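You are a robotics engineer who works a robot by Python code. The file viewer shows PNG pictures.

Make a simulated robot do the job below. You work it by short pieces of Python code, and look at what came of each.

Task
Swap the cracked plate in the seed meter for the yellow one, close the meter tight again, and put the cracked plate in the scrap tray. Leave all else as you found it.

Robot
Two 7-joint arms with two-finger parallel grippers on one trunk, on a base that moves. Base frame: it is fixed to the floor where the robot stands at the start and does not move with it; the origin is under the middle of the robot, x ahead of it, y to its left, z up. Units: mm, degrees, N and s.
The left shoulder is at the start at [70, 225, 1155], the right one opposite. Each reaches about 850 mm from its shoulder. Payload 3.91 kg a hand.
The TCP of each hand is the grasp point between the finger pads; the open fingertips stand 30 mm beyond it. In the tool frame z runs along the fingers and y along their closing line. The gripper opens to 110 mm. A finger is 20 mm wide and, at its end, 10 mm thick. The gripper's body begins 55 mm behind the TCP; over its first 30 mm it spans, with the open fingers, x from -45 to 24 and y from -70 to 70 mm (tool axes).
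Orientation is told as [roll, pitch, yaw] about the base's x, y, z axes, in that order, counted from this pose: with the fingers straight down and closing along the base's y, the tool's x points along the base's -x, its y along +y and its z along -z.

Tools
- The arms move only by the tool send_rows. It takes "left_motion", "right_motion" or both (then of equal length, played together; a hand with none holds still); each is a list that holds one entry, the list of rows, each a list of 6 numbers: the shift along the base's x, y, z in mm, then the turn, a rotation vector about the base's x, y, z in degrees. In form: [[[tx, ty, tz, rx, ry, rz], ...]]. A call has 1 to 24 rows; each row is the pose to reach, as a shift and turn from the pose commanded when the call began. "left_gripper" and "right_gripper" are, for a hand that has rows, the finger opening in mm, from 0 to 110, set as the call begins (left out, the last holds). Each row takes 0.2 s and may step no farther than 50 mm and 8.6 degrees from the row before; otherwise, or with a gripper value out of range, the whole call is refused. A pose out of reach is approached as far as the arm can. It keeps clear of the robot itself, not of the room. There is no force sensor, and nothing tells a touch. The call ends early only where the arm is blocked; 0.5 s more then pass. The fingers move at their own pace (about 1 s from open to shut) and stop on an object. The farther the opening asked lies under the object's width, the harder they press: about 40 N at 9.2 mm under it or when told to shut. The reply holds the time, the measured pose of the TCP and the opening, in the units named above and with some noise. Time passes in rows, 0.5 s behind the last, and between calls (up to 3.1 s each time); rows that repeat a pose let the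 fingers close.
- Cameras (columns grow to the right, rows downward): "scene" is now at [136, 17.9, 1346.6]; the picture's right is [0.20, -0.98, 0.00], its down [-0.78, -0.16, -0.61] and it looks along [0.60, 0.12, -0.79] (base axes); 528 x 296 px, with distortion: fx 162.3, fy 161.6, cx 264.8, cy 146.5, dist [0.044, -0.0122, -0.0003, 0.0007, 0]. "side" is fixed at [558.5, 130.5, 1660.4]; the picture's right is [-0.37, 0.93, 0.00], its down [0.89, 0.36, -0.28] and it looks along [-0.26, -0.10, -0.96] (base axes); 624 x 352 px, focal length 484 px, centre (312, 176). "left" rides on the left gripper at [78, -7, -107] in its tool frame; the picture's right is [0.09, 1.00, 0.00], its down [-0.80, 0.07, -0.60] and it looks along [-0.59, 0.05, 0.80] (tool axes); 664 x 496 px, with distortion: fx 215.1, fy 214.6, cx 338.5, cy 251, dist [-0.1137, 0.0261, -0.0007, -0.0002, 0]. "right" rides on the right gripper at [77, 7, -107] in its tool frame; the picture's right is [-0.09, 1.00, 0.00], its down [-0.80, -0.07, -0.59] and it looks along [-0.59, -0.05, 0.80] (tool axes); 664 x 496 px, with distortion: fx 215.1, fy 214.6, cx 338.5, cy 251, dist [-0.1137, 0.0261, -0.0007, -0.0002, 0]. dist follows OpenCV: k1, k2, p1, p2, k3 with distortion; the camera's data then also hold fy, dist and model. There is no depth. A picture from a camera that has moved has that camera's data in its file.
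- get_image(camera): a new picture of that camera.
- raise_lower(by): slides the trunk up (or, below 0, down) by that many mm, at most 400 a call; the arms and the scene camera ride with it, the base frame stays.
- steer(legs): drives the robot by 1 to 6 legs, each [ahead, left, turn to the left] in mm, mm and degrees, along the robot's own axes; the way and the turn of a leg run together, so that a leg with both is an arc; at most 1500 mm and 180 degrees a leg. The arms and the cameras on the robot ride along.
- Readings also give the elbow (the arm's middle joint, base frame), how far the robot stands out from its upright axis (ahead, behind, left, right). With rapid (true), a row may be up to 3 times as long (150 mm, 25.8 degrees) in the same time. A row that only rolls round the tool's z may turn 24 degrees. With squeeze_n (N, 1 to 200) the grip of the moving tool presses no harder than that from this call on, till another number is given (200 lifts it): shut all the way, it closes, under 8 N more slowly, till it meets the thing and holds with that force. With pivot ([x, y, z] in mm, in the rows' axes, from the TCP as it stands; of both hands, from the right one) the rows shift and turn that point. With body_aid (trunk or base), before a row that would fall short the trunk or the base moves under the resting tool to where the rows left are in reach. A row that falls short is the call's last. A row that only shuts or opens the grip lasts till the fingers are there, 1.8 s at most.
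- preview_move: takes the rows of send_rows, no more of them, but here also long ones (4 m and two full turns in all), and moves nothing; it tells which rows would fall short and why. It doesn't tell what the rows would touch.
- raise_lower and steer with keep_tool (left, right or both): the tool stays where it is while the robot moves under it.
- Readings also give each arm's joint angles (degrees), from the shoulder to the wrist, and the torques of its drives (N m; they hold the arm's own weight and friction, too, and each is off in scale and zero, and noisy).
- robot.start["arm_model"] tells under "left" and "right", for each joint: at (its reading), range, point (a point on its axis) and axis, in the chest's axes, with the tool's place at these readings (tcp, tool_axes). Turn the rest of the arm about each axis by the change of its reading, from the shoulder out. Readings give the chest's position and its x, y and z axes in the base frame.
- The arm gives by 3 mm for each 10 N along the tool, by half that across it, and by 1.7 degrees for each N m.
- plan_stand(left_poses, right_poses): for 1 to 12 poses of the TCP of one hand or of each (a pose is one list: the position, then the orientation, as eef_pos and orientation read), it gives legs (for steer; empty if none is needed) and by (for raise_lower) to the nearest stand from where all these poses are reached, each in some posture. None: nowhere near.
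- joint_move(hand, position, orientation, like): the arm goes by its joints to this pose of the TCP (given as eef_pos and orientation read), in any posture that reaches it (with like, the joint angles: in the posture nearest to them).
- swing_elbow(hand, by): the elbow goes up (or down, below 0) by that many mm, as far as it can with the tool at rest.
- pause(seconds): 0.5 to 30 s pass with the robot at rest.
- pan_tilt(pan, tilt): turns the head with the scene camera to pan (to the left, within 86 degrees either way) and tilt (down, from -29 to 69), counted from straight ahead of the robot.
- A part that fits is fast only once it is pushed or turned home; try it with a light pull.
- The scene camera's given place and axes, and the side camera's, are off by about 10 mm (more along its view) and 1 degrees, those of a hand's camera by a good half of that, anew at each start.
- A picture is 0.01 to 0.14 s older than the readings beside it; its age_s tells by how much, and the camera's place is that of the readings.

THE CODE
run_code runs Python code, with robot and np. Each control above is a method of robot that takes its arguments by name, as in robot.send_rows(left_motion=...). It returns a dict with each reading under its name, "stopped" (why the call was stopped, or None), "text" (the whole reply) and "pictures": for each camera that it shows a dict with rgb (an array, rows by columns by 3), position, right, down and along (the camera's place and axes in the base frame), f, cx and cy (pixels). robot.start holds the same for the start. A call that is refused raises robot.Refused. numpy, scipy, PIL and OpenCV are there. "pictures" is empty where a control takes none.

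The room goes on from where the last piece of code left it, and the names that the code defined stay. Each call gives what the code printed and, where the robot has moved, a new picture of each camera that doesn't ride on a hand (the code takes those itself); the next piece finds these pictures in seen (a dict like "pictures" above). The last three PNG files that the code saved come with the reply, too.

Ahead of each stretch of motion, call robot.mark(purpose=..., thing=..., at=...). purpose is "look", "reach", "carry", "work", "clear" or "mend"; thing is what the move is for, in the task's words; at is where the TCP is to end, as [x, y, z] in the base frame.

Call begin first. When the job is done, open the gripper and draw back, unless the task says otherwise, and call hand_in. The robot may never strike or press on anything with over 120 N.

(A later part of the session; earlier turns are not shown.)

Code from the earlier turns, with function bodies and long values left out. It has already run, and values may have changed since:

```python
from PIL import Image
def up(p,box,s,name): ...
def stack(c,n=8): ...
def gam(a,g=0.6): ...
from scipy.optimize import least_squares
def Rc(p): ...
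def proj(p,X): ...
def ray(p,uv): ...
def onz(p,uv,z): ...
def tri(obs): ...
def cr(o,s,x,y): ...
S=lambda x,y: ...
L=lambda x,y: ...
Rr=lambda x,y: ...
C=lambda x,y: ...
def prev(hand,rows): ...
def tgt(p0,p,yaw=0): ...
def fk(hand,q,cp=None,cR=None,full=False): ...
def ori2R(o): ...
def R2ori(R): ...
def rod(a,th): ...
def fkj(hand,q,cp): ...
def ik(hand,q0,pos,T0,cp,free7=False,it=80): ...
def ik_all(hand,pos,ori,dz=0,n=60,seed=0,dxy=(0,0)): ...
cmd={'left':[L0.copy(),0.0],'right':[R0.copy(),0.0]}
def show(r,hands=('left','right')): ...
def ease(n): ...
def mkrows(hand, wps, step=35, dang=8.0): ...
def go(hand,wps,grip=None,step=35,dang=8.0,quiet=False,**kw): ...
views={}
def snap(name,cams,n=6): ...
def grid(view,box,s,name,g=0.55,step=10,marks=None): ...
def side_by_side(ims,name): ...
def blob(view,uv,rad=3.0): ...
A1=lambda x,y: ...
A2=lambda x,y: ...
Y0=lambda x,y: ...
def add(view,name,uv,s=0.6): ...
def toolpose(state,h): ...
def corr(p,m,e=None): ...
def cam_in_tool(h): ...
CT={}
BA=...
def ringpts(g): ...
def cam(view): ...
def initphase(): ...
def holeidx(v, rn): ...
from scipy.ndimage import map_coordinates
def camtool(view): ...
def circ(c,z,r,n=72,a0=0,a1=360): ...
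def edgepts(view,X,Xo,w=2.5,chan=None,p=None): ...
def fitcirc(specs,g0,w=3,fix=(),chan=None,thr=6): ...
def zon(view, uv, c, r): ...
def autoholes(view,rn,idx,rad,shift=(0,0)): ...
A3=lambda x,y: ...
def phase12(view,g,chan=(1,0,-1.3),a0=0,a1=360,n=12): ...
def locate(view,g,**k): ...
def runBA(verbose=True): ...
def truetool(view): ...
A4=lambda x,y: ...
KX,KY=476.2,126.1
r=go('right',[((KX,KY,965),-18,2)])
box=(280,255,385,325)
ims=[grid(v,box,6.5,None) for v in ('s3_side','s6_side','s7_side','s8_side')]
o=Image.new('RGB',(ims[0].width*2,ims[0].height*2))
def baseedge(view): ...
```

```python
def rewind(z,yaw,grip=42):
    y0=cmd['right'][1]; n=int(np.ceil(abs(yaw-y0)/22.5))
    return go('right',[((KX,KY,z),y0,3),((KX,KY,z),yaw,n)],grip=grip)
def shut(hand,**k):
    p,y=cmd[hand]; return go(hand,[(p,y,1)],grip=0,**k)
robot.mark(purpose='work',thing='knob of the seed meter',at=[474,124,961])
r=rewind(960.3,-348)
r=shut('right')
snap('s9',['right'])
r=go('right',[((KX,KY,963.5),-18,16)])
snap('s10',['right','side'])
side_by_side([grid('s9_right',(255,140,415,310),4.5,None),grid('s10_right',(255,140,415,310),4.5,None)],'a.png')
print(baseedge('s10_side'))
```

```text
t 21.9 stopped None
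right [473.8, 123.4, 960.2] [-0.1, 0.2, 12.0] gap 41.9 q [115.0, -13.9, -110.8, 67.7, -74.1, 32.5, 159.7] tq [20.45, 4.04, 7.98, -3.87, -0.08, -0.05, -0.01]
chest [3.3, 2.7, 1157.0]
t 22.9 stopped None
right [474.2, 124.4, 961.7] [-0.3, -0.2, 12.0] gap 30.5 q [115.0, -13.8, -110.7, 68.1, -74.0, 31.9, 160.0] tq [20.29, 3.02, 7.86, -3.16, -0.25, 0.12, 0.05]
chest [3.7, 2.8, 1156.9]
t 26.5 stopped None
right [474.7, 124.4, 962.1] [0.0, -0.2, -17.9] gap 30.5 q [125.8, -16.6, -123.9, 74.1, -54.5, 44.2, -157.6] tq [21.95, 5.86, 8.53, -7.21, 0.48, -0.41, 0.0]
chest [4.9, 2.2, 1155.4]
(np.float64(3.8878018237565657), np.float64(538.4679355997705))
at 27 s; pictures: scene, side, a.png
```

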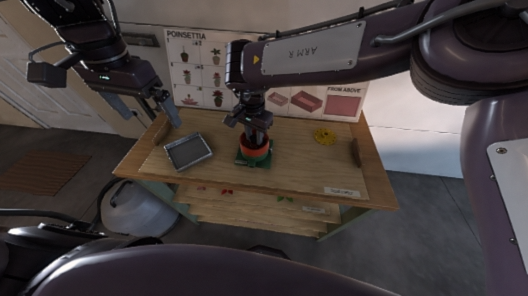

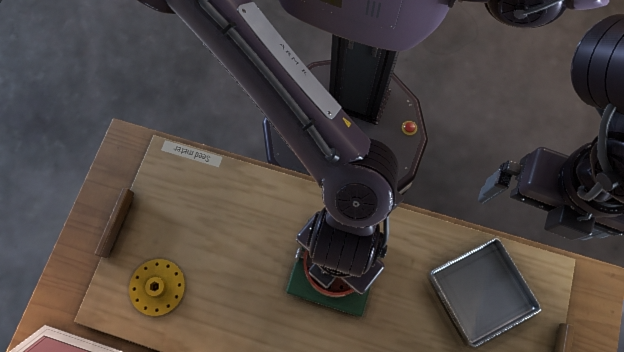

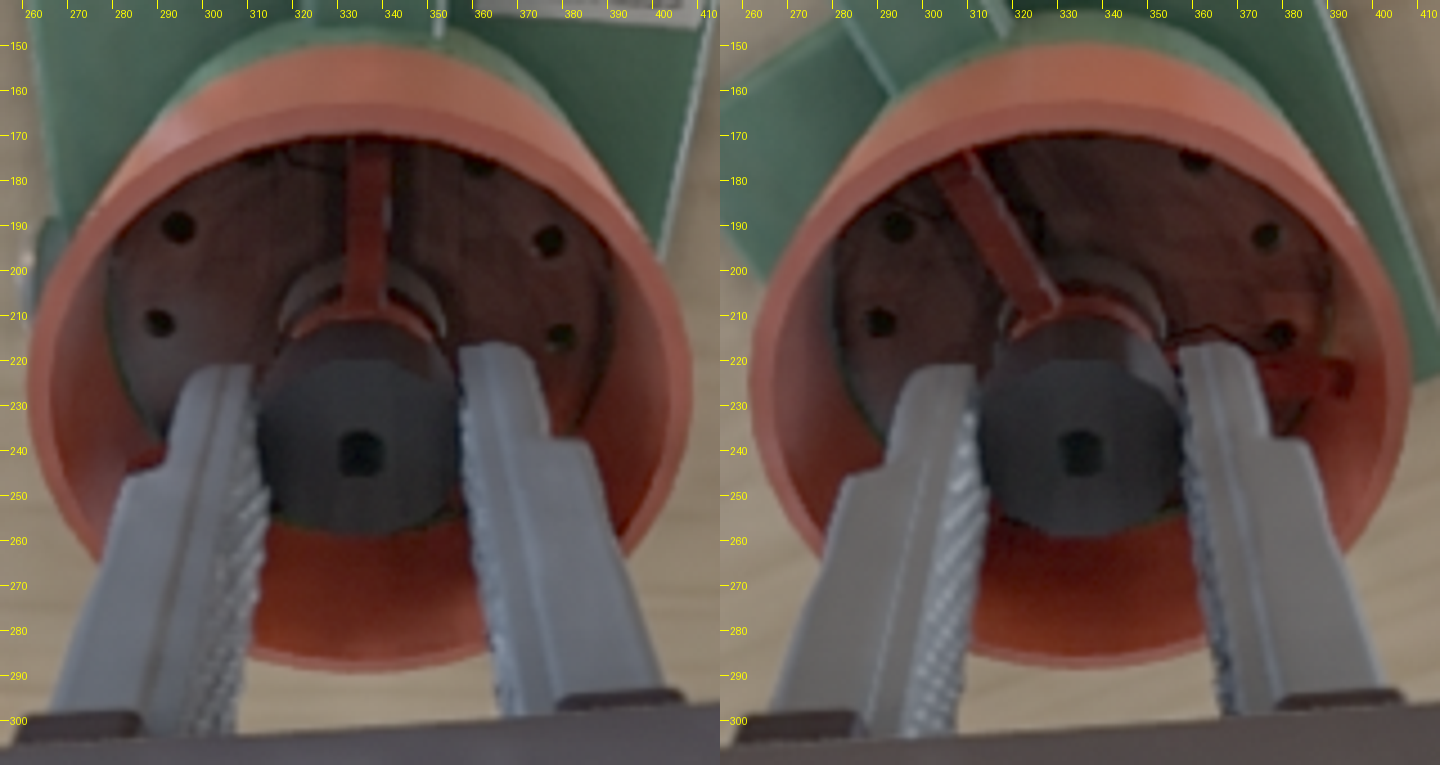

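```python
r=go('right',[((KX,KY,966.5),-18,2)])
snap('s11',['right'])
side_by_side([grid('s10_right',(255,140,415,310),4.5,None),grid('s11_right',(255,140,415,310),4.5,None)],'a.png')
print(camtool('s10_right')[0],camtool('s11_right')[0])
```

```text
t 27.1 stopped None
right [474.7, 124.4, 962.1] [0.0, -0.2, -17.9] gap 30.5 q [125.9, -16.6, -123.7, 74.3, -54.6, 44.1, -157.4] tq [26.15, 6.05, 9.6, -8.82, 0.17, 0.3, 0.06]
chest [6.1, 2.9, 1155.5]
[474.66 124.04 961.3 ] [474.64 124.09 961.43]
at 27 s; pictures: scene, side, a.png
```

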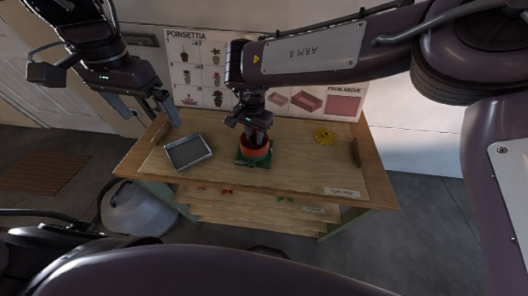

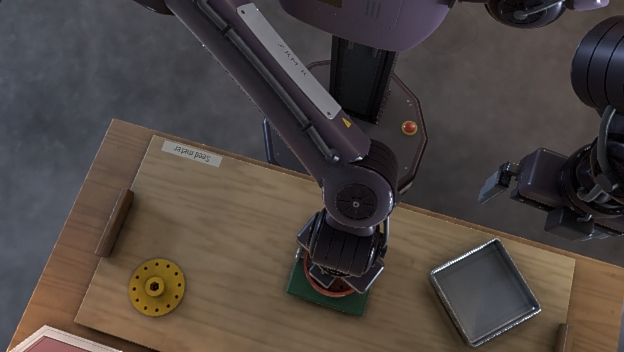

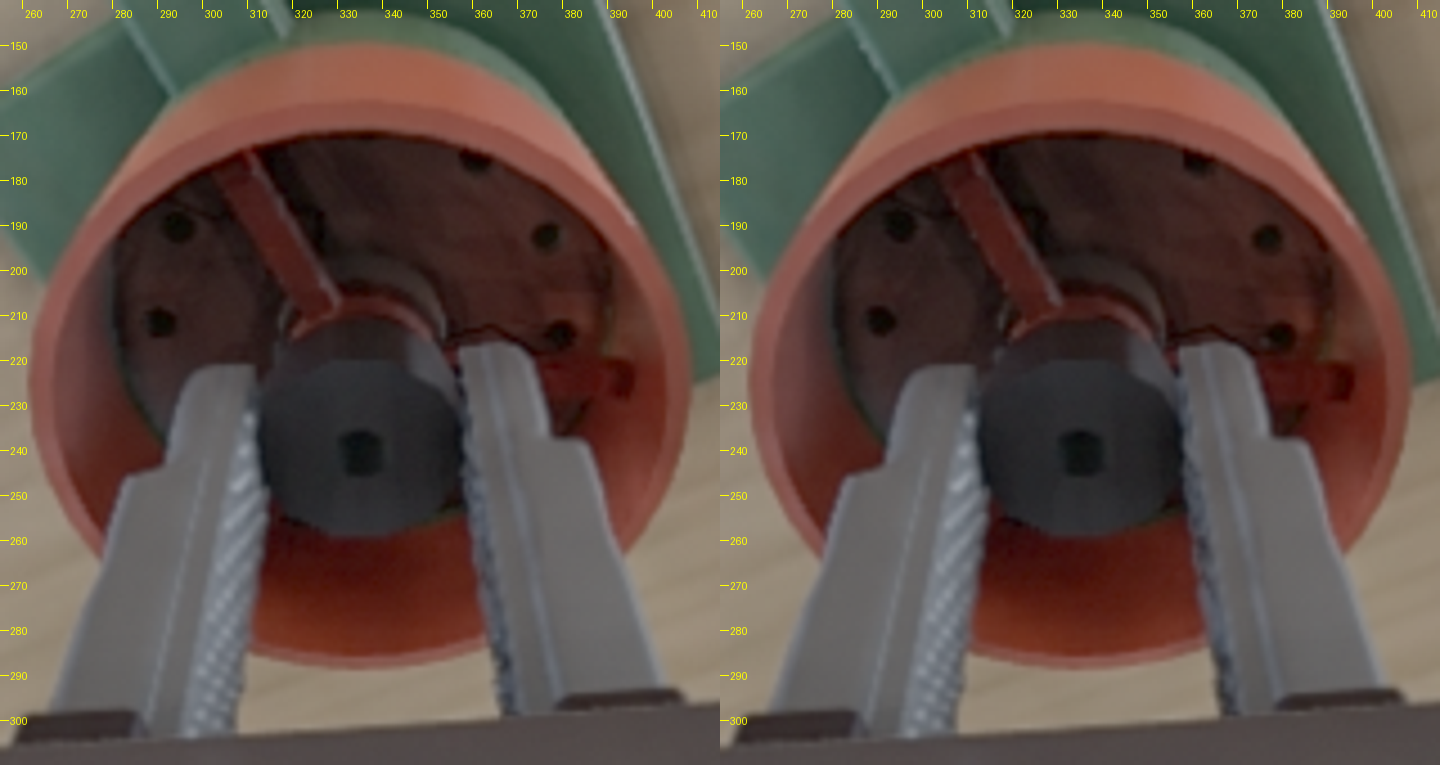

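```python
def fixpose(view,rn='old',rad=4.8,verbose=False,exclude=()):
    # refine the position of a hand view from the plate holes that it shows
    BA['ve'][view]=np.zeros(6); Xs=ringpts(BA['ring'][rn]); a=views[view]['rgb'].mean(2)
    for it in range(2):
        Q=proj(cam(view),Xs); U=[];I=[]
        for i,q in enumerate(Q):
            if i in exclude: continue
            try: u=blob(view,q,rad)
            except Exception: continue
            X,Y=np.meshgrid(np.arange(a.shape[1])+.5,np.arange(a.shape[0])+.5); d=np.hypot(X-u[0],Y-u[1])
            ring=a[(d>rad)&(d<rad+1.5)]; inn=a[d<2].mean()
            if np.isfinite(u).all() and np.linalg.norm(u-q)<4 and inn<0.6*np.percentile(ring,15) : U.append(u);I.append(i)
        U=np.array(U)
        def f(x):
            BA['ve'][view]=np.r_[x[:3],0,0,x[3]]; return np.r_[(proj(cam(view),Xs[I])-U).ravel()/.2,x[:3]/1.5,x[3]/.3]
        s=least_squares(f,np.zeros(4),loss='soft_l1'); f(s.x)
    if verbose: print(view,I,s.x,np.abs(s.fun[:-4]).mean()*.2)
    return I
ct=corr(CT['right'],BA['mount']['right'])
for v in ('s5_right','s6_right','s7_right','s8_right','s9_right','s10_right','s11_right'):
    I=fixpose(v); P,T=truetool(v)
    u=blob(v,(335,240.5),5.8)
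    # knob centre ray against the meter's axis
    p=cam(v); d=ray(p,u)[0]; o=p['position']; c=BA['ring']['old'][:2]; t=(c-o[:2])@d[:2]/(d[:2]@d[:2])
    print(v,I,'tool',P,'knob px',u,'z on axis',(o+t*d)[2].round(2))
side_by_side([grid(v,(305,200,365,265),8,None,g=.4) for v in ('s5_right','s8_right','s11_right')],'a.png')
```

```text
s5_right [3, 4, 5, 8, 9] tool [473.92 124.07 961.18] knob px [335.03 240.53] z on axis 943.33
s6_right [4, 5, 6, 9, 11] tool [473.75 123.69 960.93] knob px [335.07 241.37] z on axis 943.59
s7_right [2, 3, 4, 7, 8] tool [473.54 123.8  960.76] knob px [335.62 241.42] z on axis 943.4
s8_right [2, 3, 4, 7, 8] tool [473.29 123.93 961.43] knob px [335.42 241.36] z on axis 943.55
s9_right [3, 4, 5, 7, 8, 9] tool [474.34 123.77 960.77] knob px [335.12 240.89] z on axis 944.05
s10_right [2, 3, 4, 7, 8] tool [474.33 123.93 961.5 ] knob px [335.25 240.6 ] z on axis 944.3
s11_right [2, 3, 4, 7, 8] tool [474.42 123.73 961.42] knob px [335.36 240.6 ] z on axis 944.49
at 27 s; pictures: a.png
```

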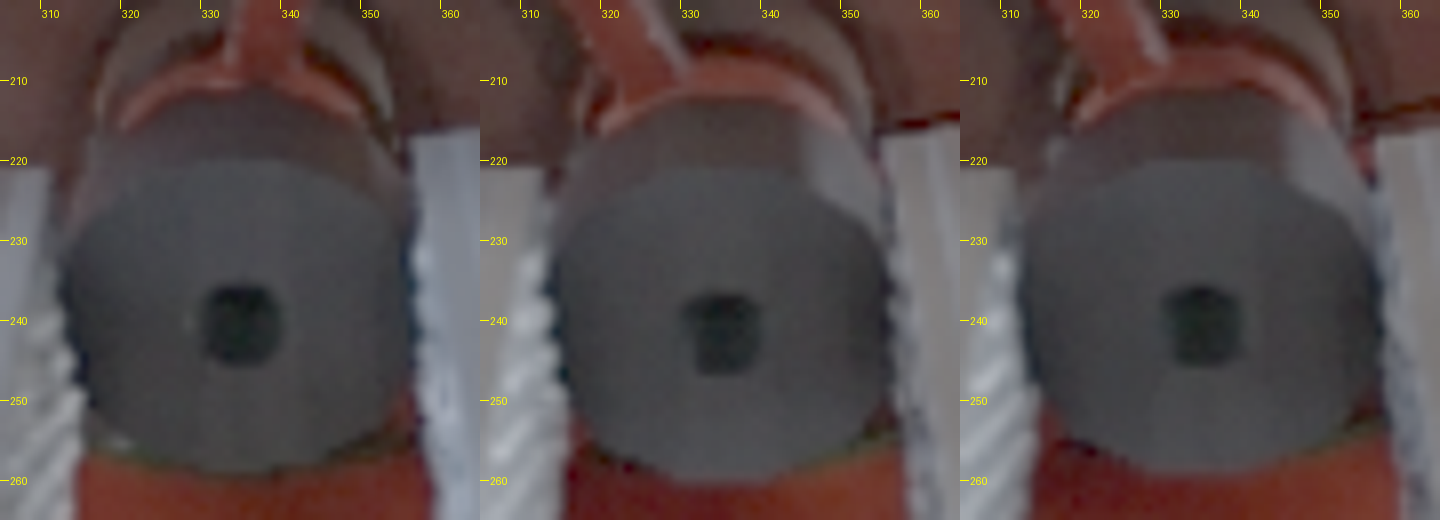

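```python
r=rewind(961.8,-348)
r=shut('right')
snap('s12',['right'])
r=go('right',[((KX,KY,964.5),-62,13),((KX,KY,967.5),-18,3)])
snap('s13',['right'])
side_by_side([grid('s12_right',(255,140,415,310),4.5,None),grid('s13_right',(255,140,415,310),4.5,None)],'a.png')
print(camtool('s12_right')[0],camtool('s13_right')[0])
```

```text
t 31.2 stopped None
right [473.4, 124.4, 962.8] [-0.1, 0.2, 11.6] gap 41.5 q [114.8, -13.9, -109.9, 67.1, -75.4, 32.1, 159.3] tq [19.54, 3.2, 7.83, -4.57, -0.06, -0.01, -0.05]
chest [4.0, 0.6, 1153.3]
t 32.1 stopped None
right [473.0, 124.4, 963.0] [-0.1, 0.2, 12.1] gap 30.4 q [114.9, -14.0, -110.0, 66.9, -75.4, 32.4, 158.7] tq [20.42, 3.92, 7.83, -4.43, 0.15, -0.39, 0.01]
chest [3.7, 0.7, 1153.2]
t 35.7 stopped None
right [474.4, 125.0, 964.5] [-0.1, 0.1, -18.1] gap 30.4 q [125.9, -16.4, -123.7, 74.1, -54.8, 44.4, -157.6] tq [25.62, 7.02, 7.26, -8.62, 0.06, -0.51, -0.06]
chest [4.8, 3.5, 1155.9]
[474.49 123.37 962.09] [474.88 124.89 963.39]
at 36 s; pictures: scene, side, a.png
```

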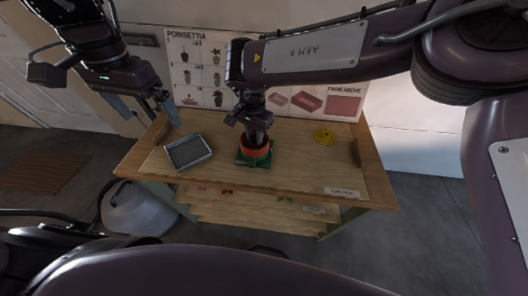

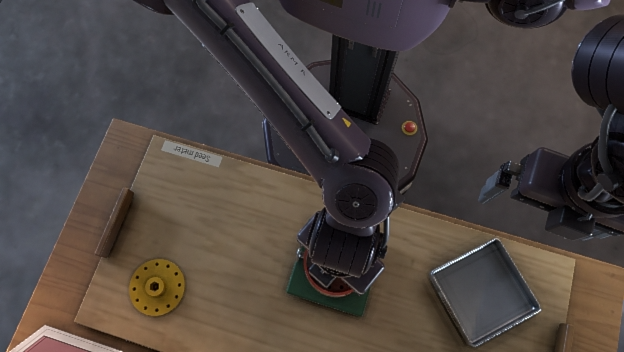

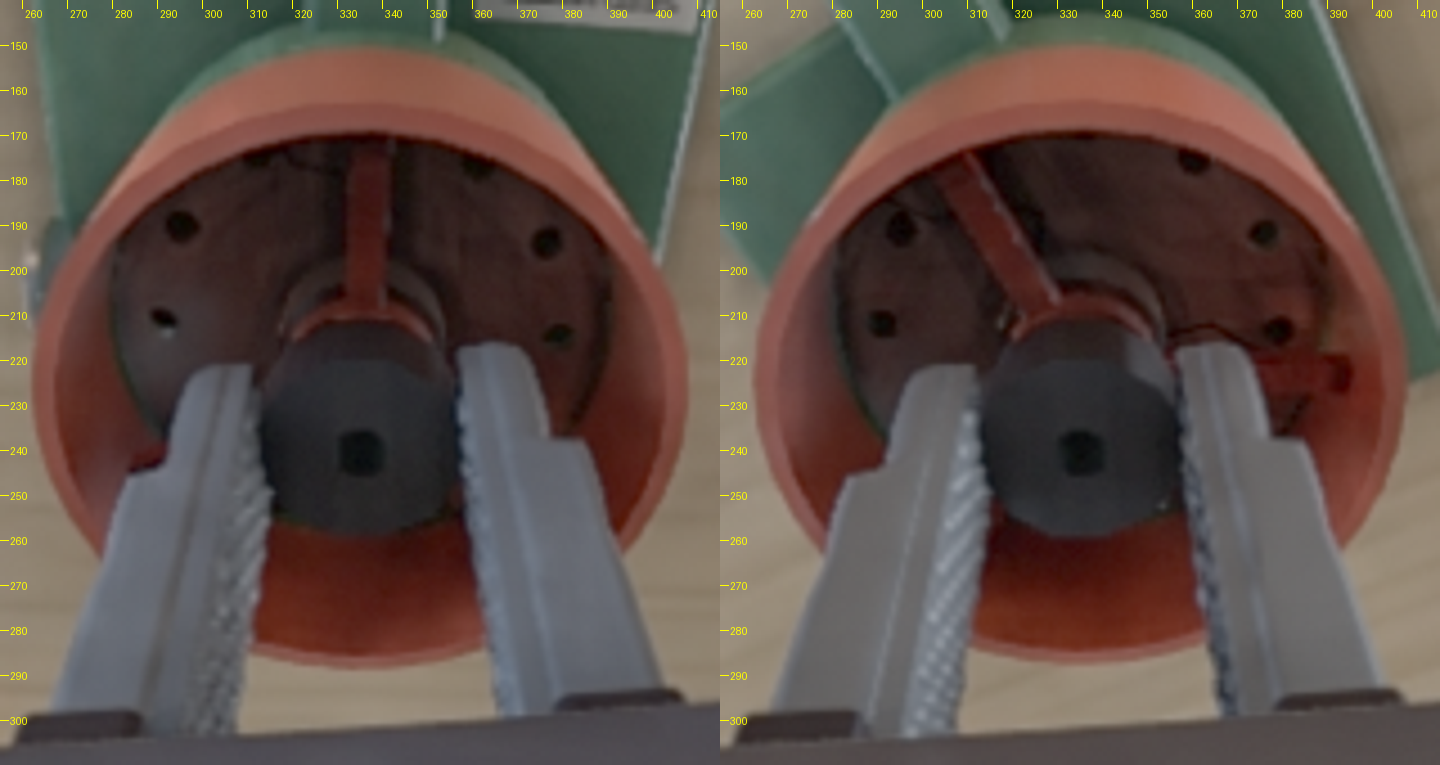

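```python
r=rewind(963.0,-348)
r=shut('right')
snap('s14',['right'])
r=go('right',[((KX,KY,965.7),-62,13),((KX,KY,969),-18,3)])
snap('s15',['right'])
side_by_side([grid('s14_right',(255,140,415,310),4.5,None),grid('s15_right',(255,140,415,310),4.5,None)],'a.png')
print(camtool('s14_right')[0],camtool('s15_right')[0])
```

```text
t 39.6 stopped None
right [474.5, 125.7, 962.1] [0.0, 0.2, 11.7] gap 42.4 q [114.4, -13.9, -109.7, 66.9, -75.6, 31.7, 158.9] tq [20.2, 2.95, 8.41, -3.92, -0.09, 0.07, 0.01]
chest [4.5, 3.1, 1156.1]
t 40.7 stopped None
right [474.1, 125.7, 962.6] [0.0, 0.2, 12.2] gap 28.6 q [114.5, -13.8, -109.6, 67.2, -75.7, 31.5, 158.7] tq [19.86, 3.66, 8.52, -3.4, -0.11, 0.4, 0.0]
chest [4.7, 3.2, 1156.1]
t 44.3 stopped None
right [473.5, 123.0, 964.0] [-0.1, 0.0, -17.9] gap 28.6 q [126.0, -16.3, -123.3, 74.4, -55.2, 44.1, -157.8] tq [26.42, 7.17, 8.37, -8.54, -0.06, -0.06, -0.07]
chest [6.0, 3.0, 1155.9]
[475.09 124.35 963.34] [474.45 124.46 962.28]
at 44 s; pictures: scene, side, a.png
```

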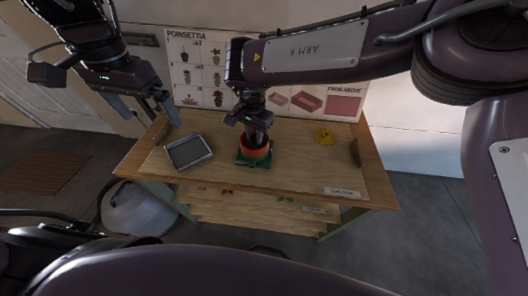

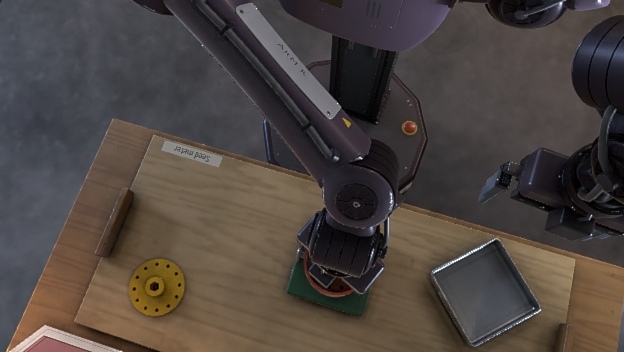

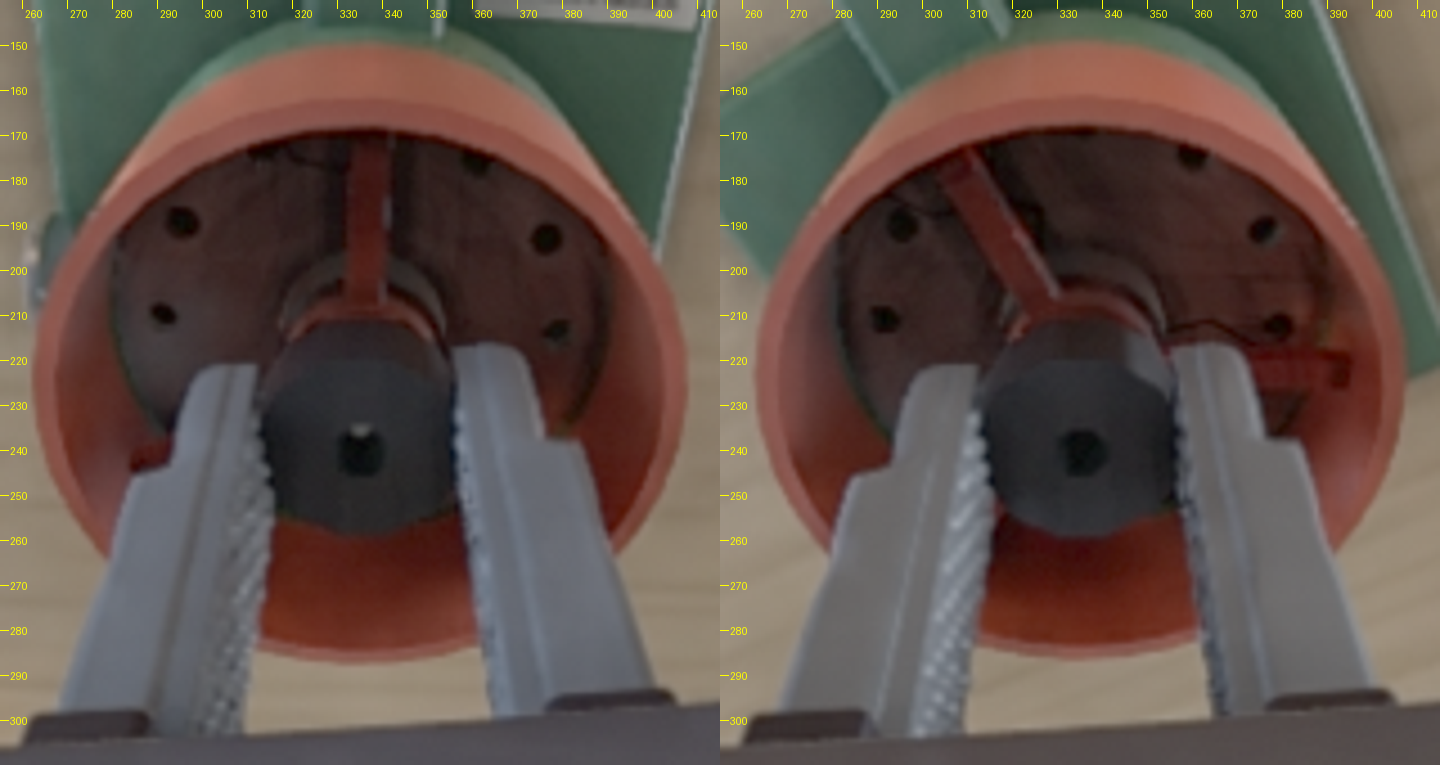

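```python
r=rewind(964.0,-348)
r=shut('right')
snap('s16',['right'])
r=go('right',[((KX,KY,966.5),-62,13),((KX,KY,970),-18,3)])
snap('s17',['right','left','scene'])
side_by_side([grid('s16_right',(255,140,415,310),4.5,None),grid('s17_right',(255,140,415,310),4.5,None)],'a.png')
print(camtool('s16_right')[0],camtool('s17_right')[0])
```

```text
t 48.3 stopped None
right [473.8, 123.4, 964.0] [0.0, 0.1, 11.9] gap 41.6 q [114.9, -13.8, -109.9, 67.1, -75.3, 32.2, 158.9] tq [20.53, 3.18, 8.28, -3.79, -0.1, 0.11, 0.02]
chest [2.7, 2.1, 1154.5]
t 49.2 stopped None
right [473.8, 123.4, 963.7] [0.0, -0.2, 11.8] gap 30.8 q [114.9, -13.7, -109.8, 67.4, -75.4, 31.8, 159.3] tq [19.88, 3.71, 8.41, -3.17, -0.31, 0.19, 0.04]
chest [3.1, 2.3, 1154.5]
t 52.8 stopped None
right [475.4, 125.1, 970.1] [0.0, 0.1, -17.8] gap 30.8 q [127.0, -16.6, -123.9, 73.9, -54.3, 45.6, -157.7] tq [19.1, 4.58, 5.62, -5.25, 0.01, 0.11, 0.04]
chest [2.5, 2.1, 1154.0]
[475.35 124.82 963.31] [474.82 125.11 970.53]
at 53 s; pictures: scene, side, a.png
```

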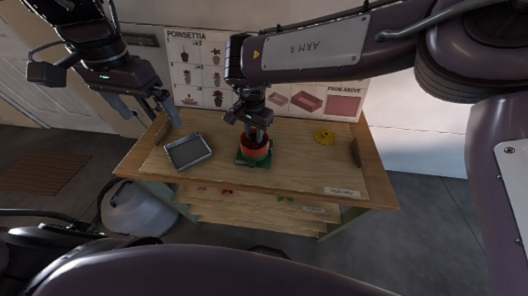

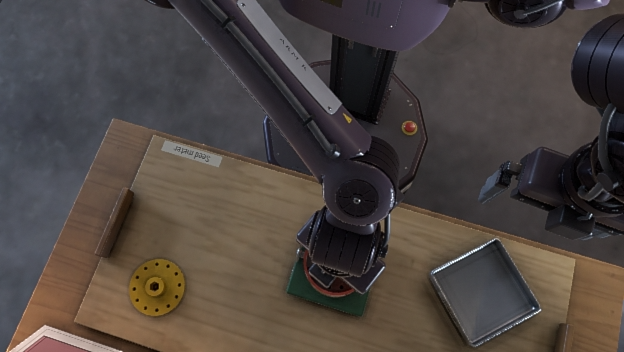

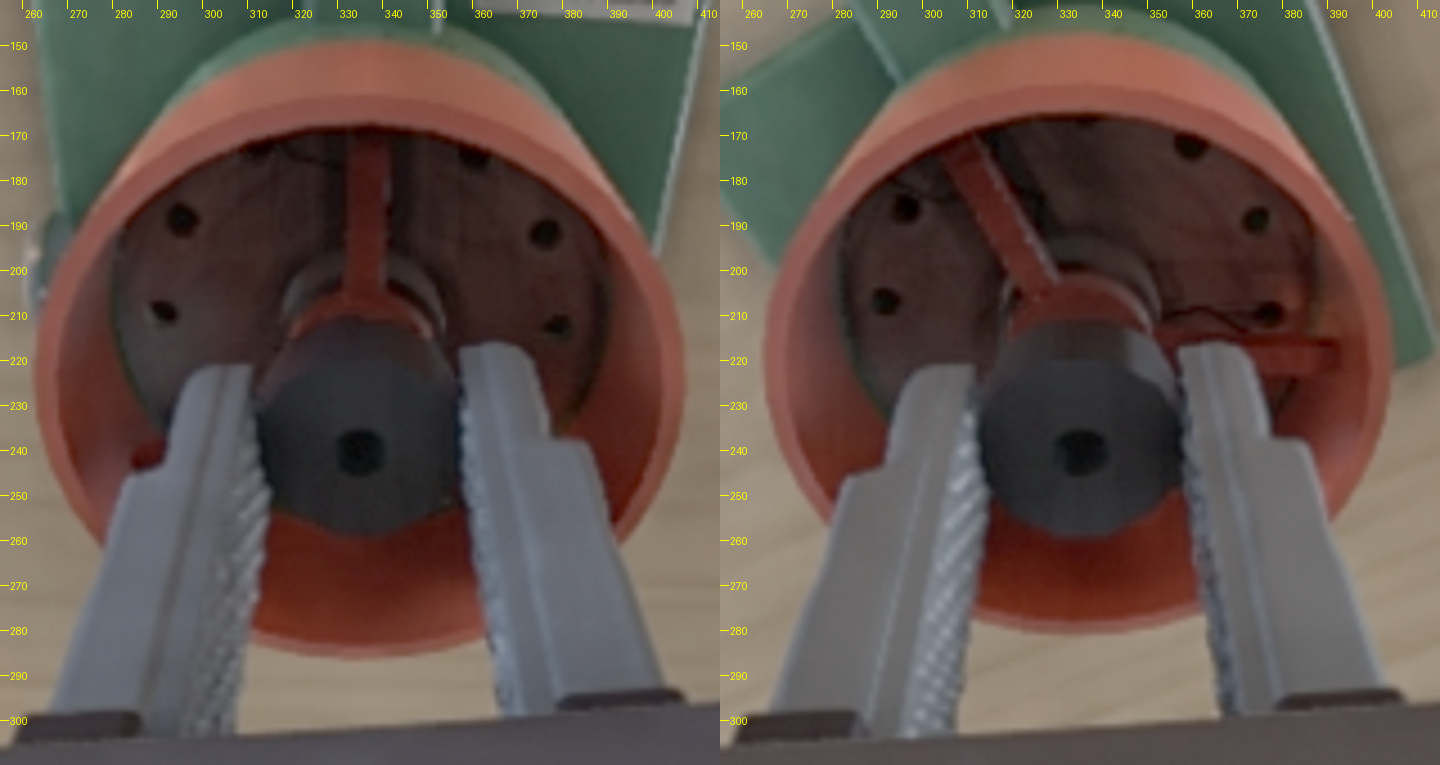

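```python
robot.mark(purpose='carry',thing='knob of the seed meter',at=[470,-30,900])
r=go('right',[((KX,KY,985),-18,2),((KX,KY,1003),-20,1),((476,100,1012),-28,1),((475,62,1008),-36,1),((474,24,995),-44,1),((473,-5,975),-52,1),((472,-22,950),-58,1),((472,-28,932),-60,1)])
snap('s18',['right','left','scene','side'])
P,T=camtool('s18_right'); print(P)
def around(view,X,hw,s,name=None,**k):
    u=proj(cam(view),X)[0]; return grid(view,(int(u[0]-hw),int(u[1]-hw),int(u[0]+hw),int(u[1]+hw)),s,name,**k)
side_by_side([around('s18_left',P+[0,0,-25],28,12),around('s18_scene',P+[0,0,-25],20,17)],'a.png')
side_by_side([around('s18_left',(474,124,925),45,8),around('s18_side',(474,124,925),45,8)],'b.png')
up(gam(views['s18_right']['rgb'],0.7),None,2,'c.png')
```

```text
t 55.1 stopped None
right [470.0, -30.5, 930.6] [-0.3, -0.3, -60.0] gap 30.8 q [119.9, 12.2, -119.8, 97.5, -63.9, 25.9, -126.4] tq [20.26, 1.28, 9.04, -3.19, -0.11, 0.01, -0.03]
chest [3.2, 1.7, 1157.3]
[471.18 -29.42 931.08]
at 55 s; pictures: scene, side, a.png, b.png, c.png
```

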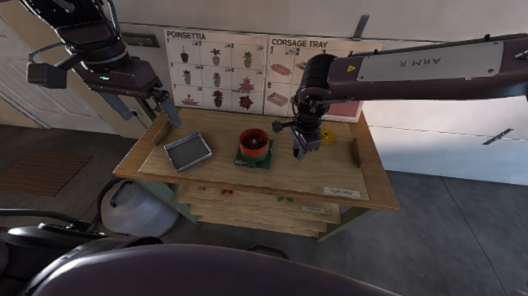

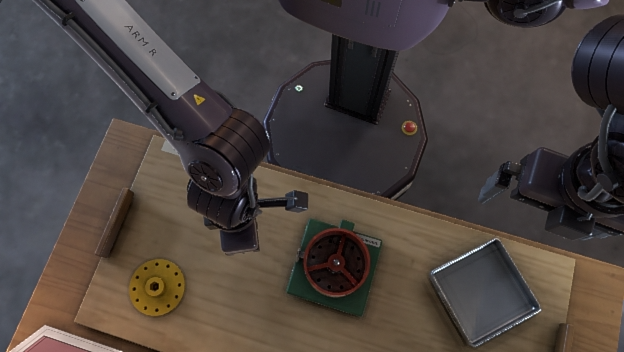

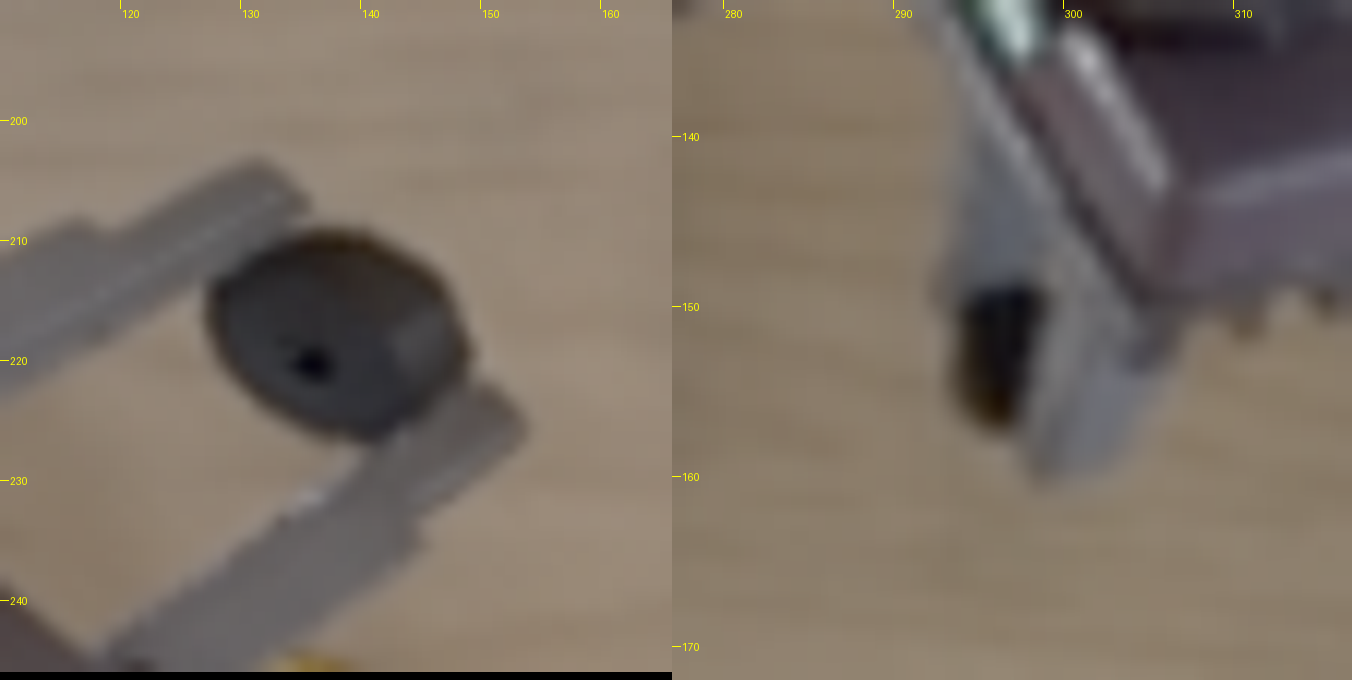

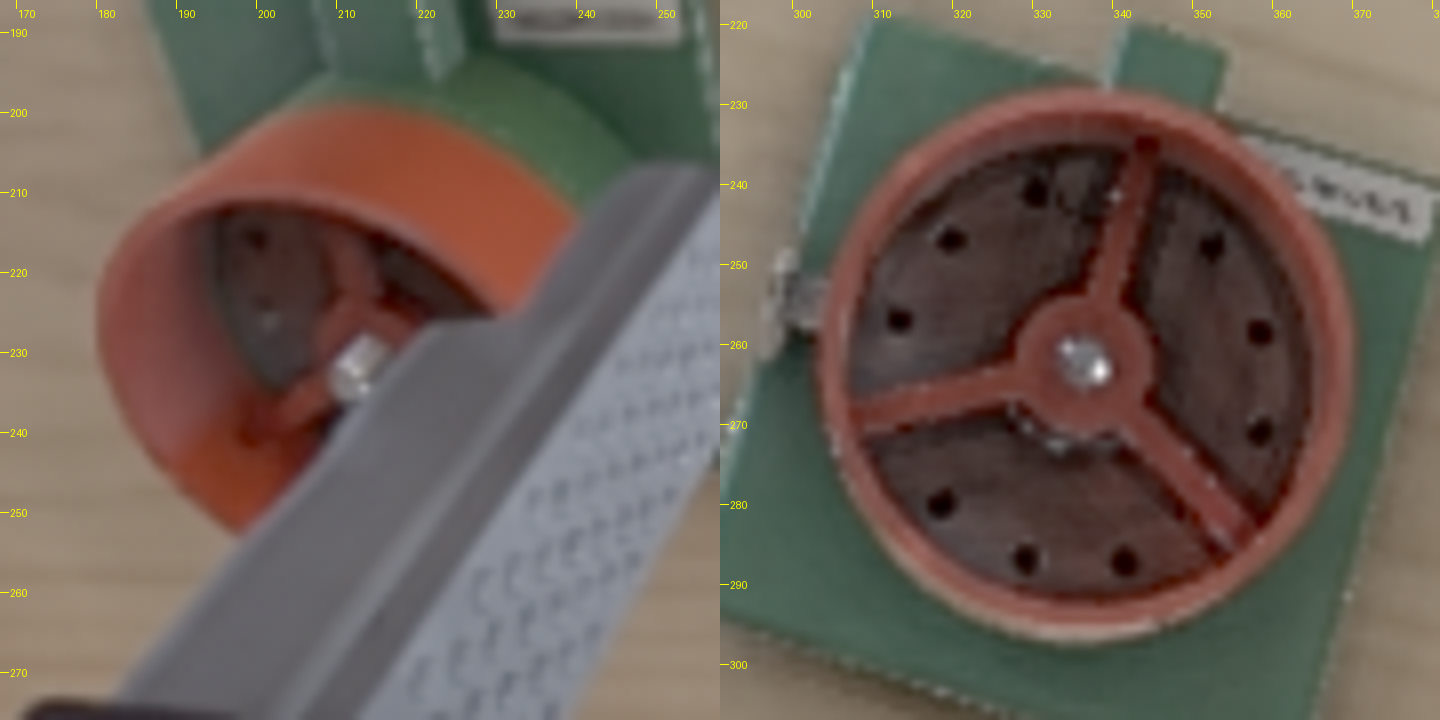

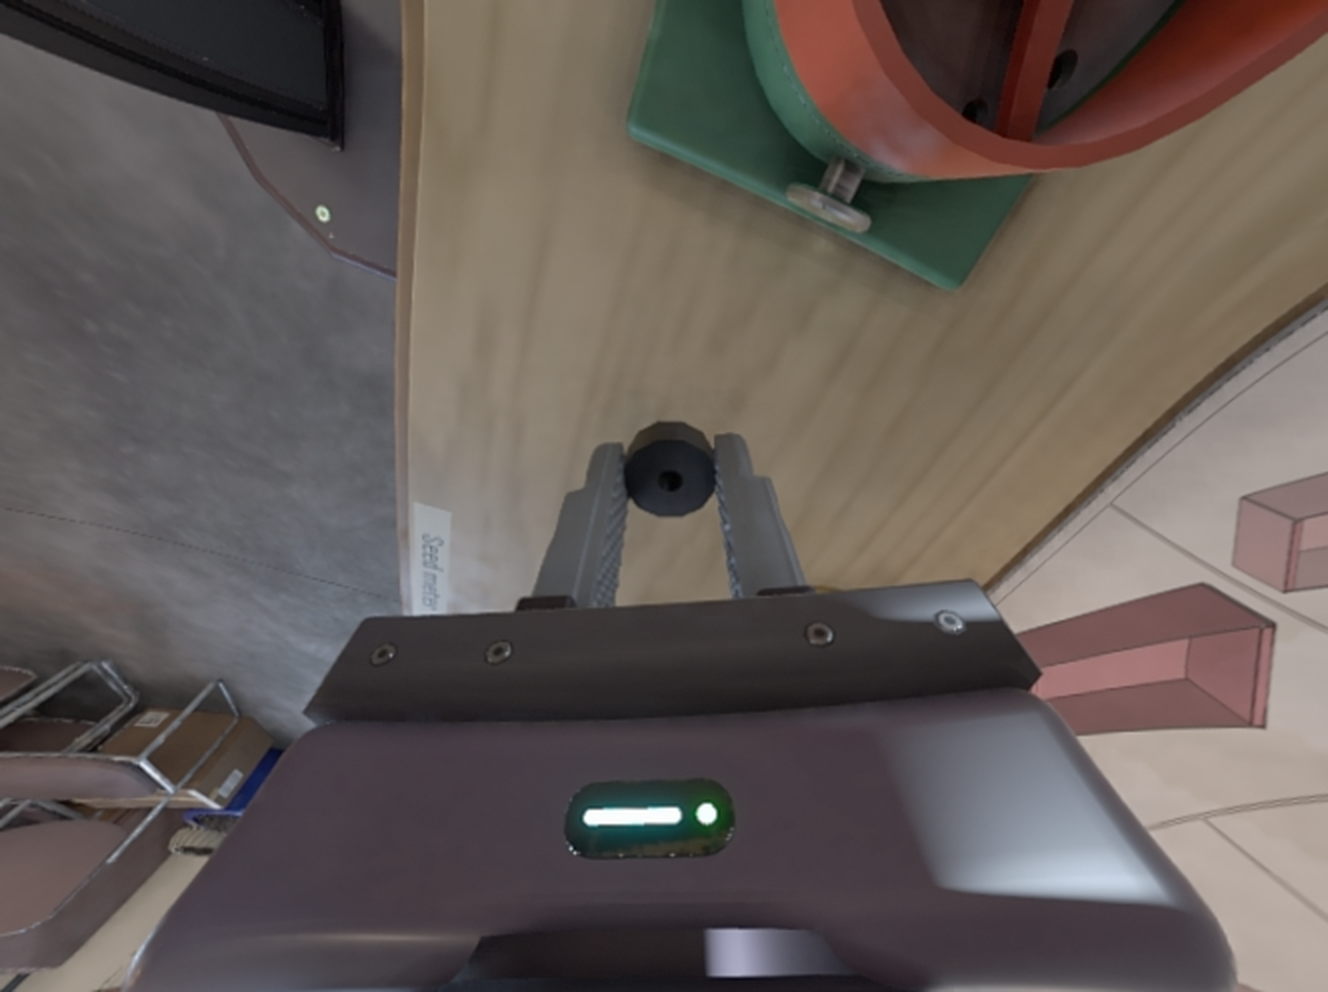

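```python
c0=BA['ring']['old'][:2]
P,T=toolpose(views['s18_state'],'right'); P=(P+camtool('s18_right')[0])/2
ct=corr(CT['right'],BA['mount']['right'])
def tcirc(z,r,n=24,c=(0,0)): return circ(c,z,r,n)
# knob in the tool frame
print('knob centre in tool',onz(ct,(335.2,240.6),17.0))
ktop=P+T@np.array([0.3,0,17]); 
u=proj(cam('s18_left'),ktop)[0]; sh=np.array([136,220.3])-u; print('shift',sh)
M1=proj(cam('s18_left'),np.vstack([circ(ktop,ktop[2],15.8,24),circ(ktop,ktop[2]-12,15.8,24),circ(ktop,ktop[2]-22,7,12)]))+sh
a=grid('s18_left',(115,195,165,240),14,None,marks=M1)
b=grid('s18_right',(305,200,365,265),10,None,marks=proj(ct,np.vstack([tcirc(17,15.8),tcirc(29,15.8)])))
side_by_side([a,b],'a.png')
M2=np.vstack([circ(c0,922,13.5,24),circ(c0,936,3,8)])
fixpose('s17_right',verbose=True)
side_by_side([grid('s18_left',(195,210,235,250),12,None,marks=proj(cam('s18_left'),M2)),grid('s18_scene',(239,125,269,155),16,None,marks=proj(cam('s18_scene'),M2)),grid('s17_right',(310,185,360,235),9,None,marks=proj(cam('s17_right'),M2))],'b.png')
grid('s18_right',(300,0,560,160),5,'c.png')
```

```text
knob centre in tool [[ 0.69  0.18 17.  ]]
shift [1.21 0.47]
s17_right [2, 3, 4, 7, 8, 11] [-0.17 -0.73  1.08 -0.25] 0.6332565981441979
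at 55 s; pictures: a.png, b.png, c.png
```

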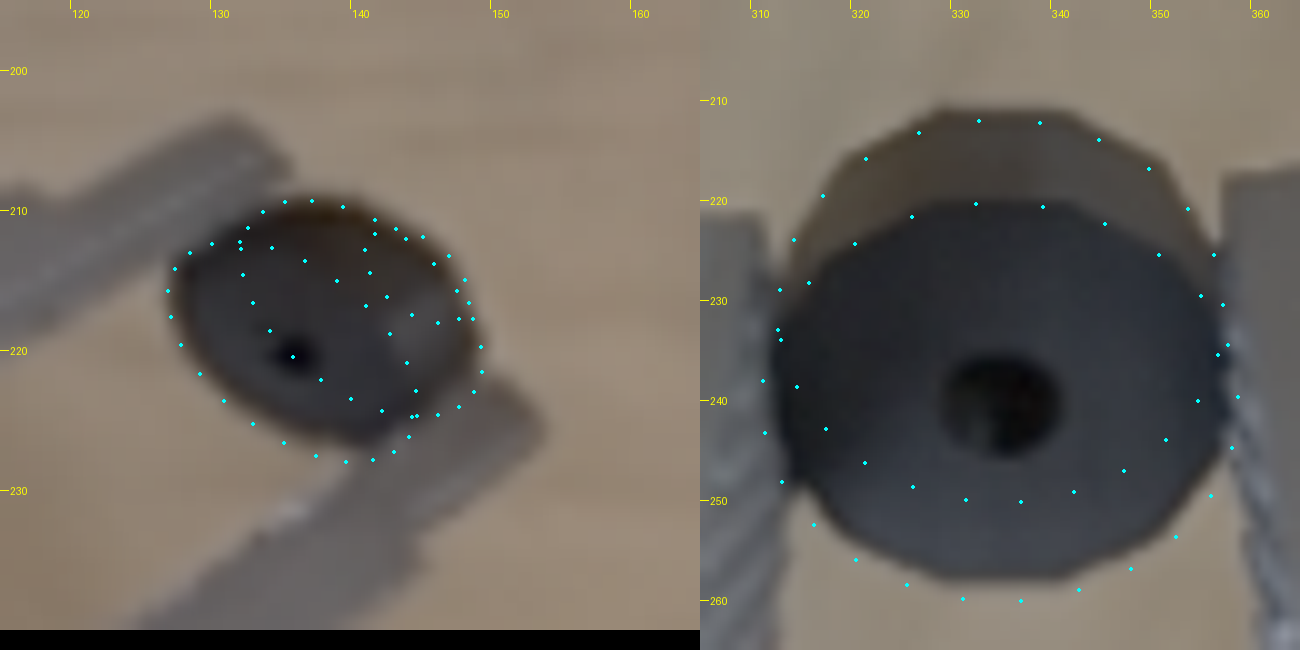

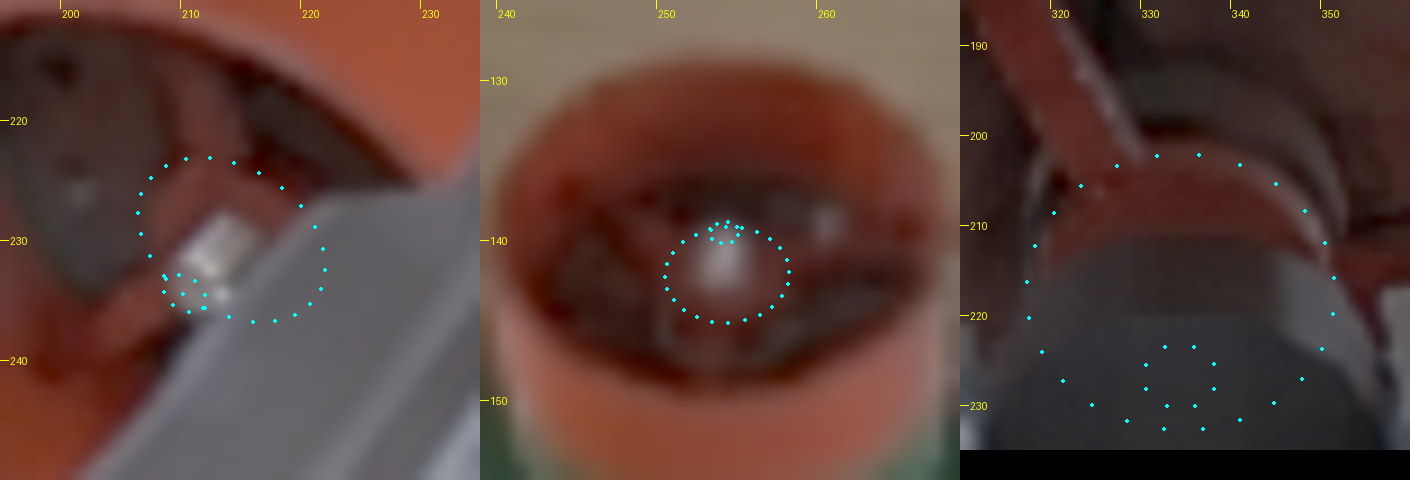

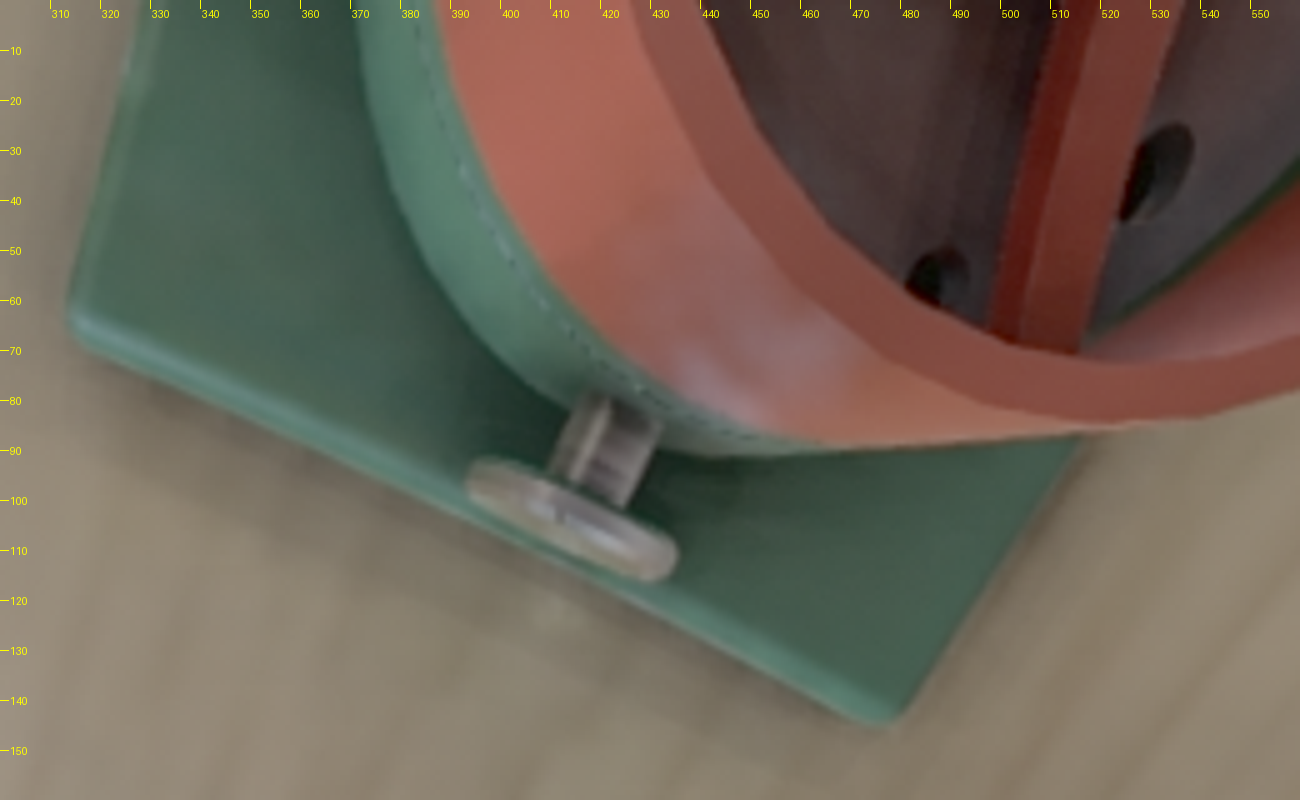

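```python
robot.mark(purpose='carry',thing='knob of the seed meter',at=[470,-30,896])
r=go('right',[((472,-28,912),-60,1),((472,-28,901),-60,1),((472,-28,897),-60,1),((472,-28,895.5),-60,1)])
snap('s19',['right','left'])
print(camtool('s19_right')[0])
side_by_side([around('s19_left',(471,-29,872),28,12),grid('s19_right',(295,190,375,275),8,None)],'a.png')
```

```text
t 56.1 stopped None
right [470.5, -30.1, 895.0] [0.2, 0.0, -60.0] gap 30.8 q [115.9, 11.9, -121.6, 97.3, -61.1, 21.6, -126.0] tq [20.05, 1.31, 8.77, -2.32, 0.12, -0.04, 0.01]
chest [3.1, 1.5, 1157.3]
[472.07 -30.21 896.49]
at 56 s; pictures: scene, side, a.png
```

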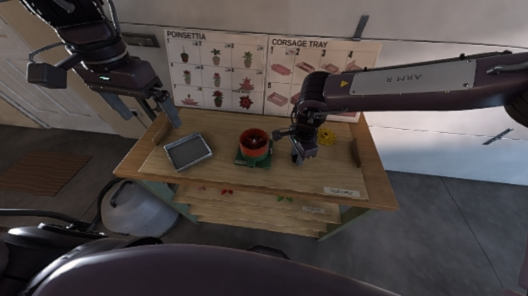

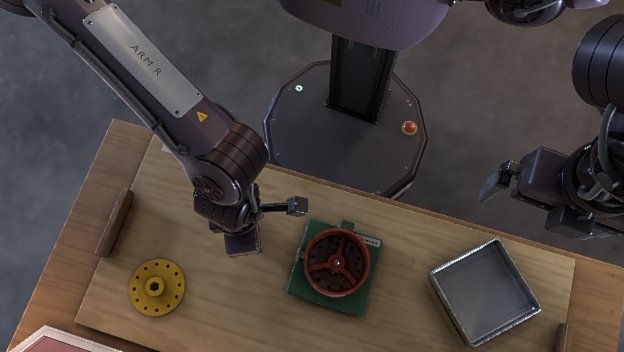

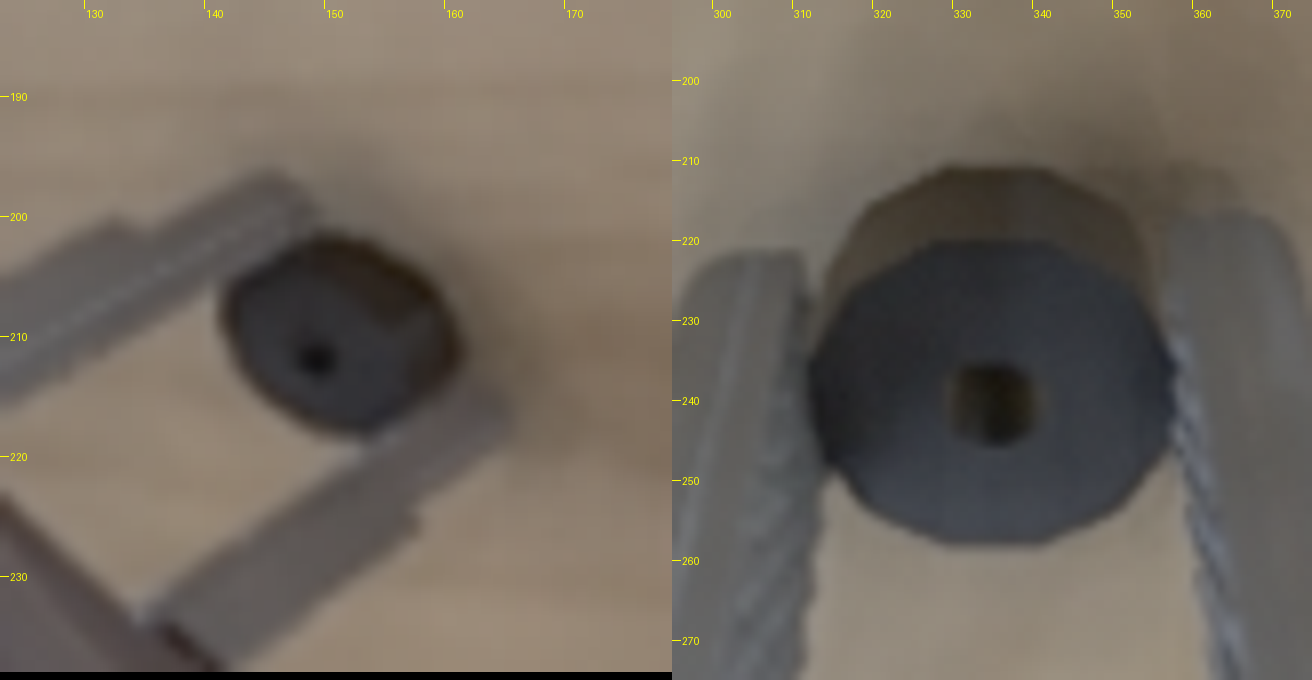

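```python
from scipy.ndimage import gaussian_filter
def ortho(view,xs,ys,z,p=None):
    X,Y=np.meshgrid(xs,ys,indexing='ij'); U=proj(cam(view) if p is None else p,np.c_[X.ravel(),Y.ravel(),np.full(X.size,z)])-0.5
    a=views[view]['rgb']; return np.stack([map_coordinates(a[:,:,c],[U[:,1],U[:,0]],order=1,mode='nearest').reshape(X.shape) for c in range(3)],2)
def hp(a): 
    a=np.log(a.mean(2)+5); return gaussian_filter(a,1.2)-gaussian_filter(a,6)
def sweep(v1,v2,xs,ys):
    zs=np.arange(846,870,.5); c=[np.corrcoef(hp(ortho(v1,xs,ys,z)).ravel(),hp(ortho(v2,xs,ys,z)).ravel())[0,1] for z in zs]
    print(v1,v2,zs[np.argmax(c)],round(max(c),2))
xs=np.arange(430,540.);ys=np.arange(-70,30.)
for a,b in [('s2_right','s3_right'),('s2_right','s4_right'),('s2_right','s0_right'),('s2_right','s0_left'),('s3_right','s0_side'),('s2_right','s0_side'),('s2_right','s8_right'),('s2_right','s6_right')]: sweep(a,b,xs,ys)
xs=np.arange(560,630.);ys=np.arange(60,200.)
for a,b in [('s1_right','s2_right')]: sweep(a,b,xs,ys)
```

```text
s2_right s3_right 859.5 0.92
s2_right s4_right 859.5 0.91
s2_right s0_right 859.0 0.92
s2_right s0_left 859.0 0.32
s3_right s0_side 860.0 0.97
s2_right s0_side 858.0 0.93
s2_right s8_right 861.0 0.4
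s2_right s6_right 863.0 0.8
s1_right s2_right 862.0 0.97
at 56 s; pictures: none, as the robot has not moved
```

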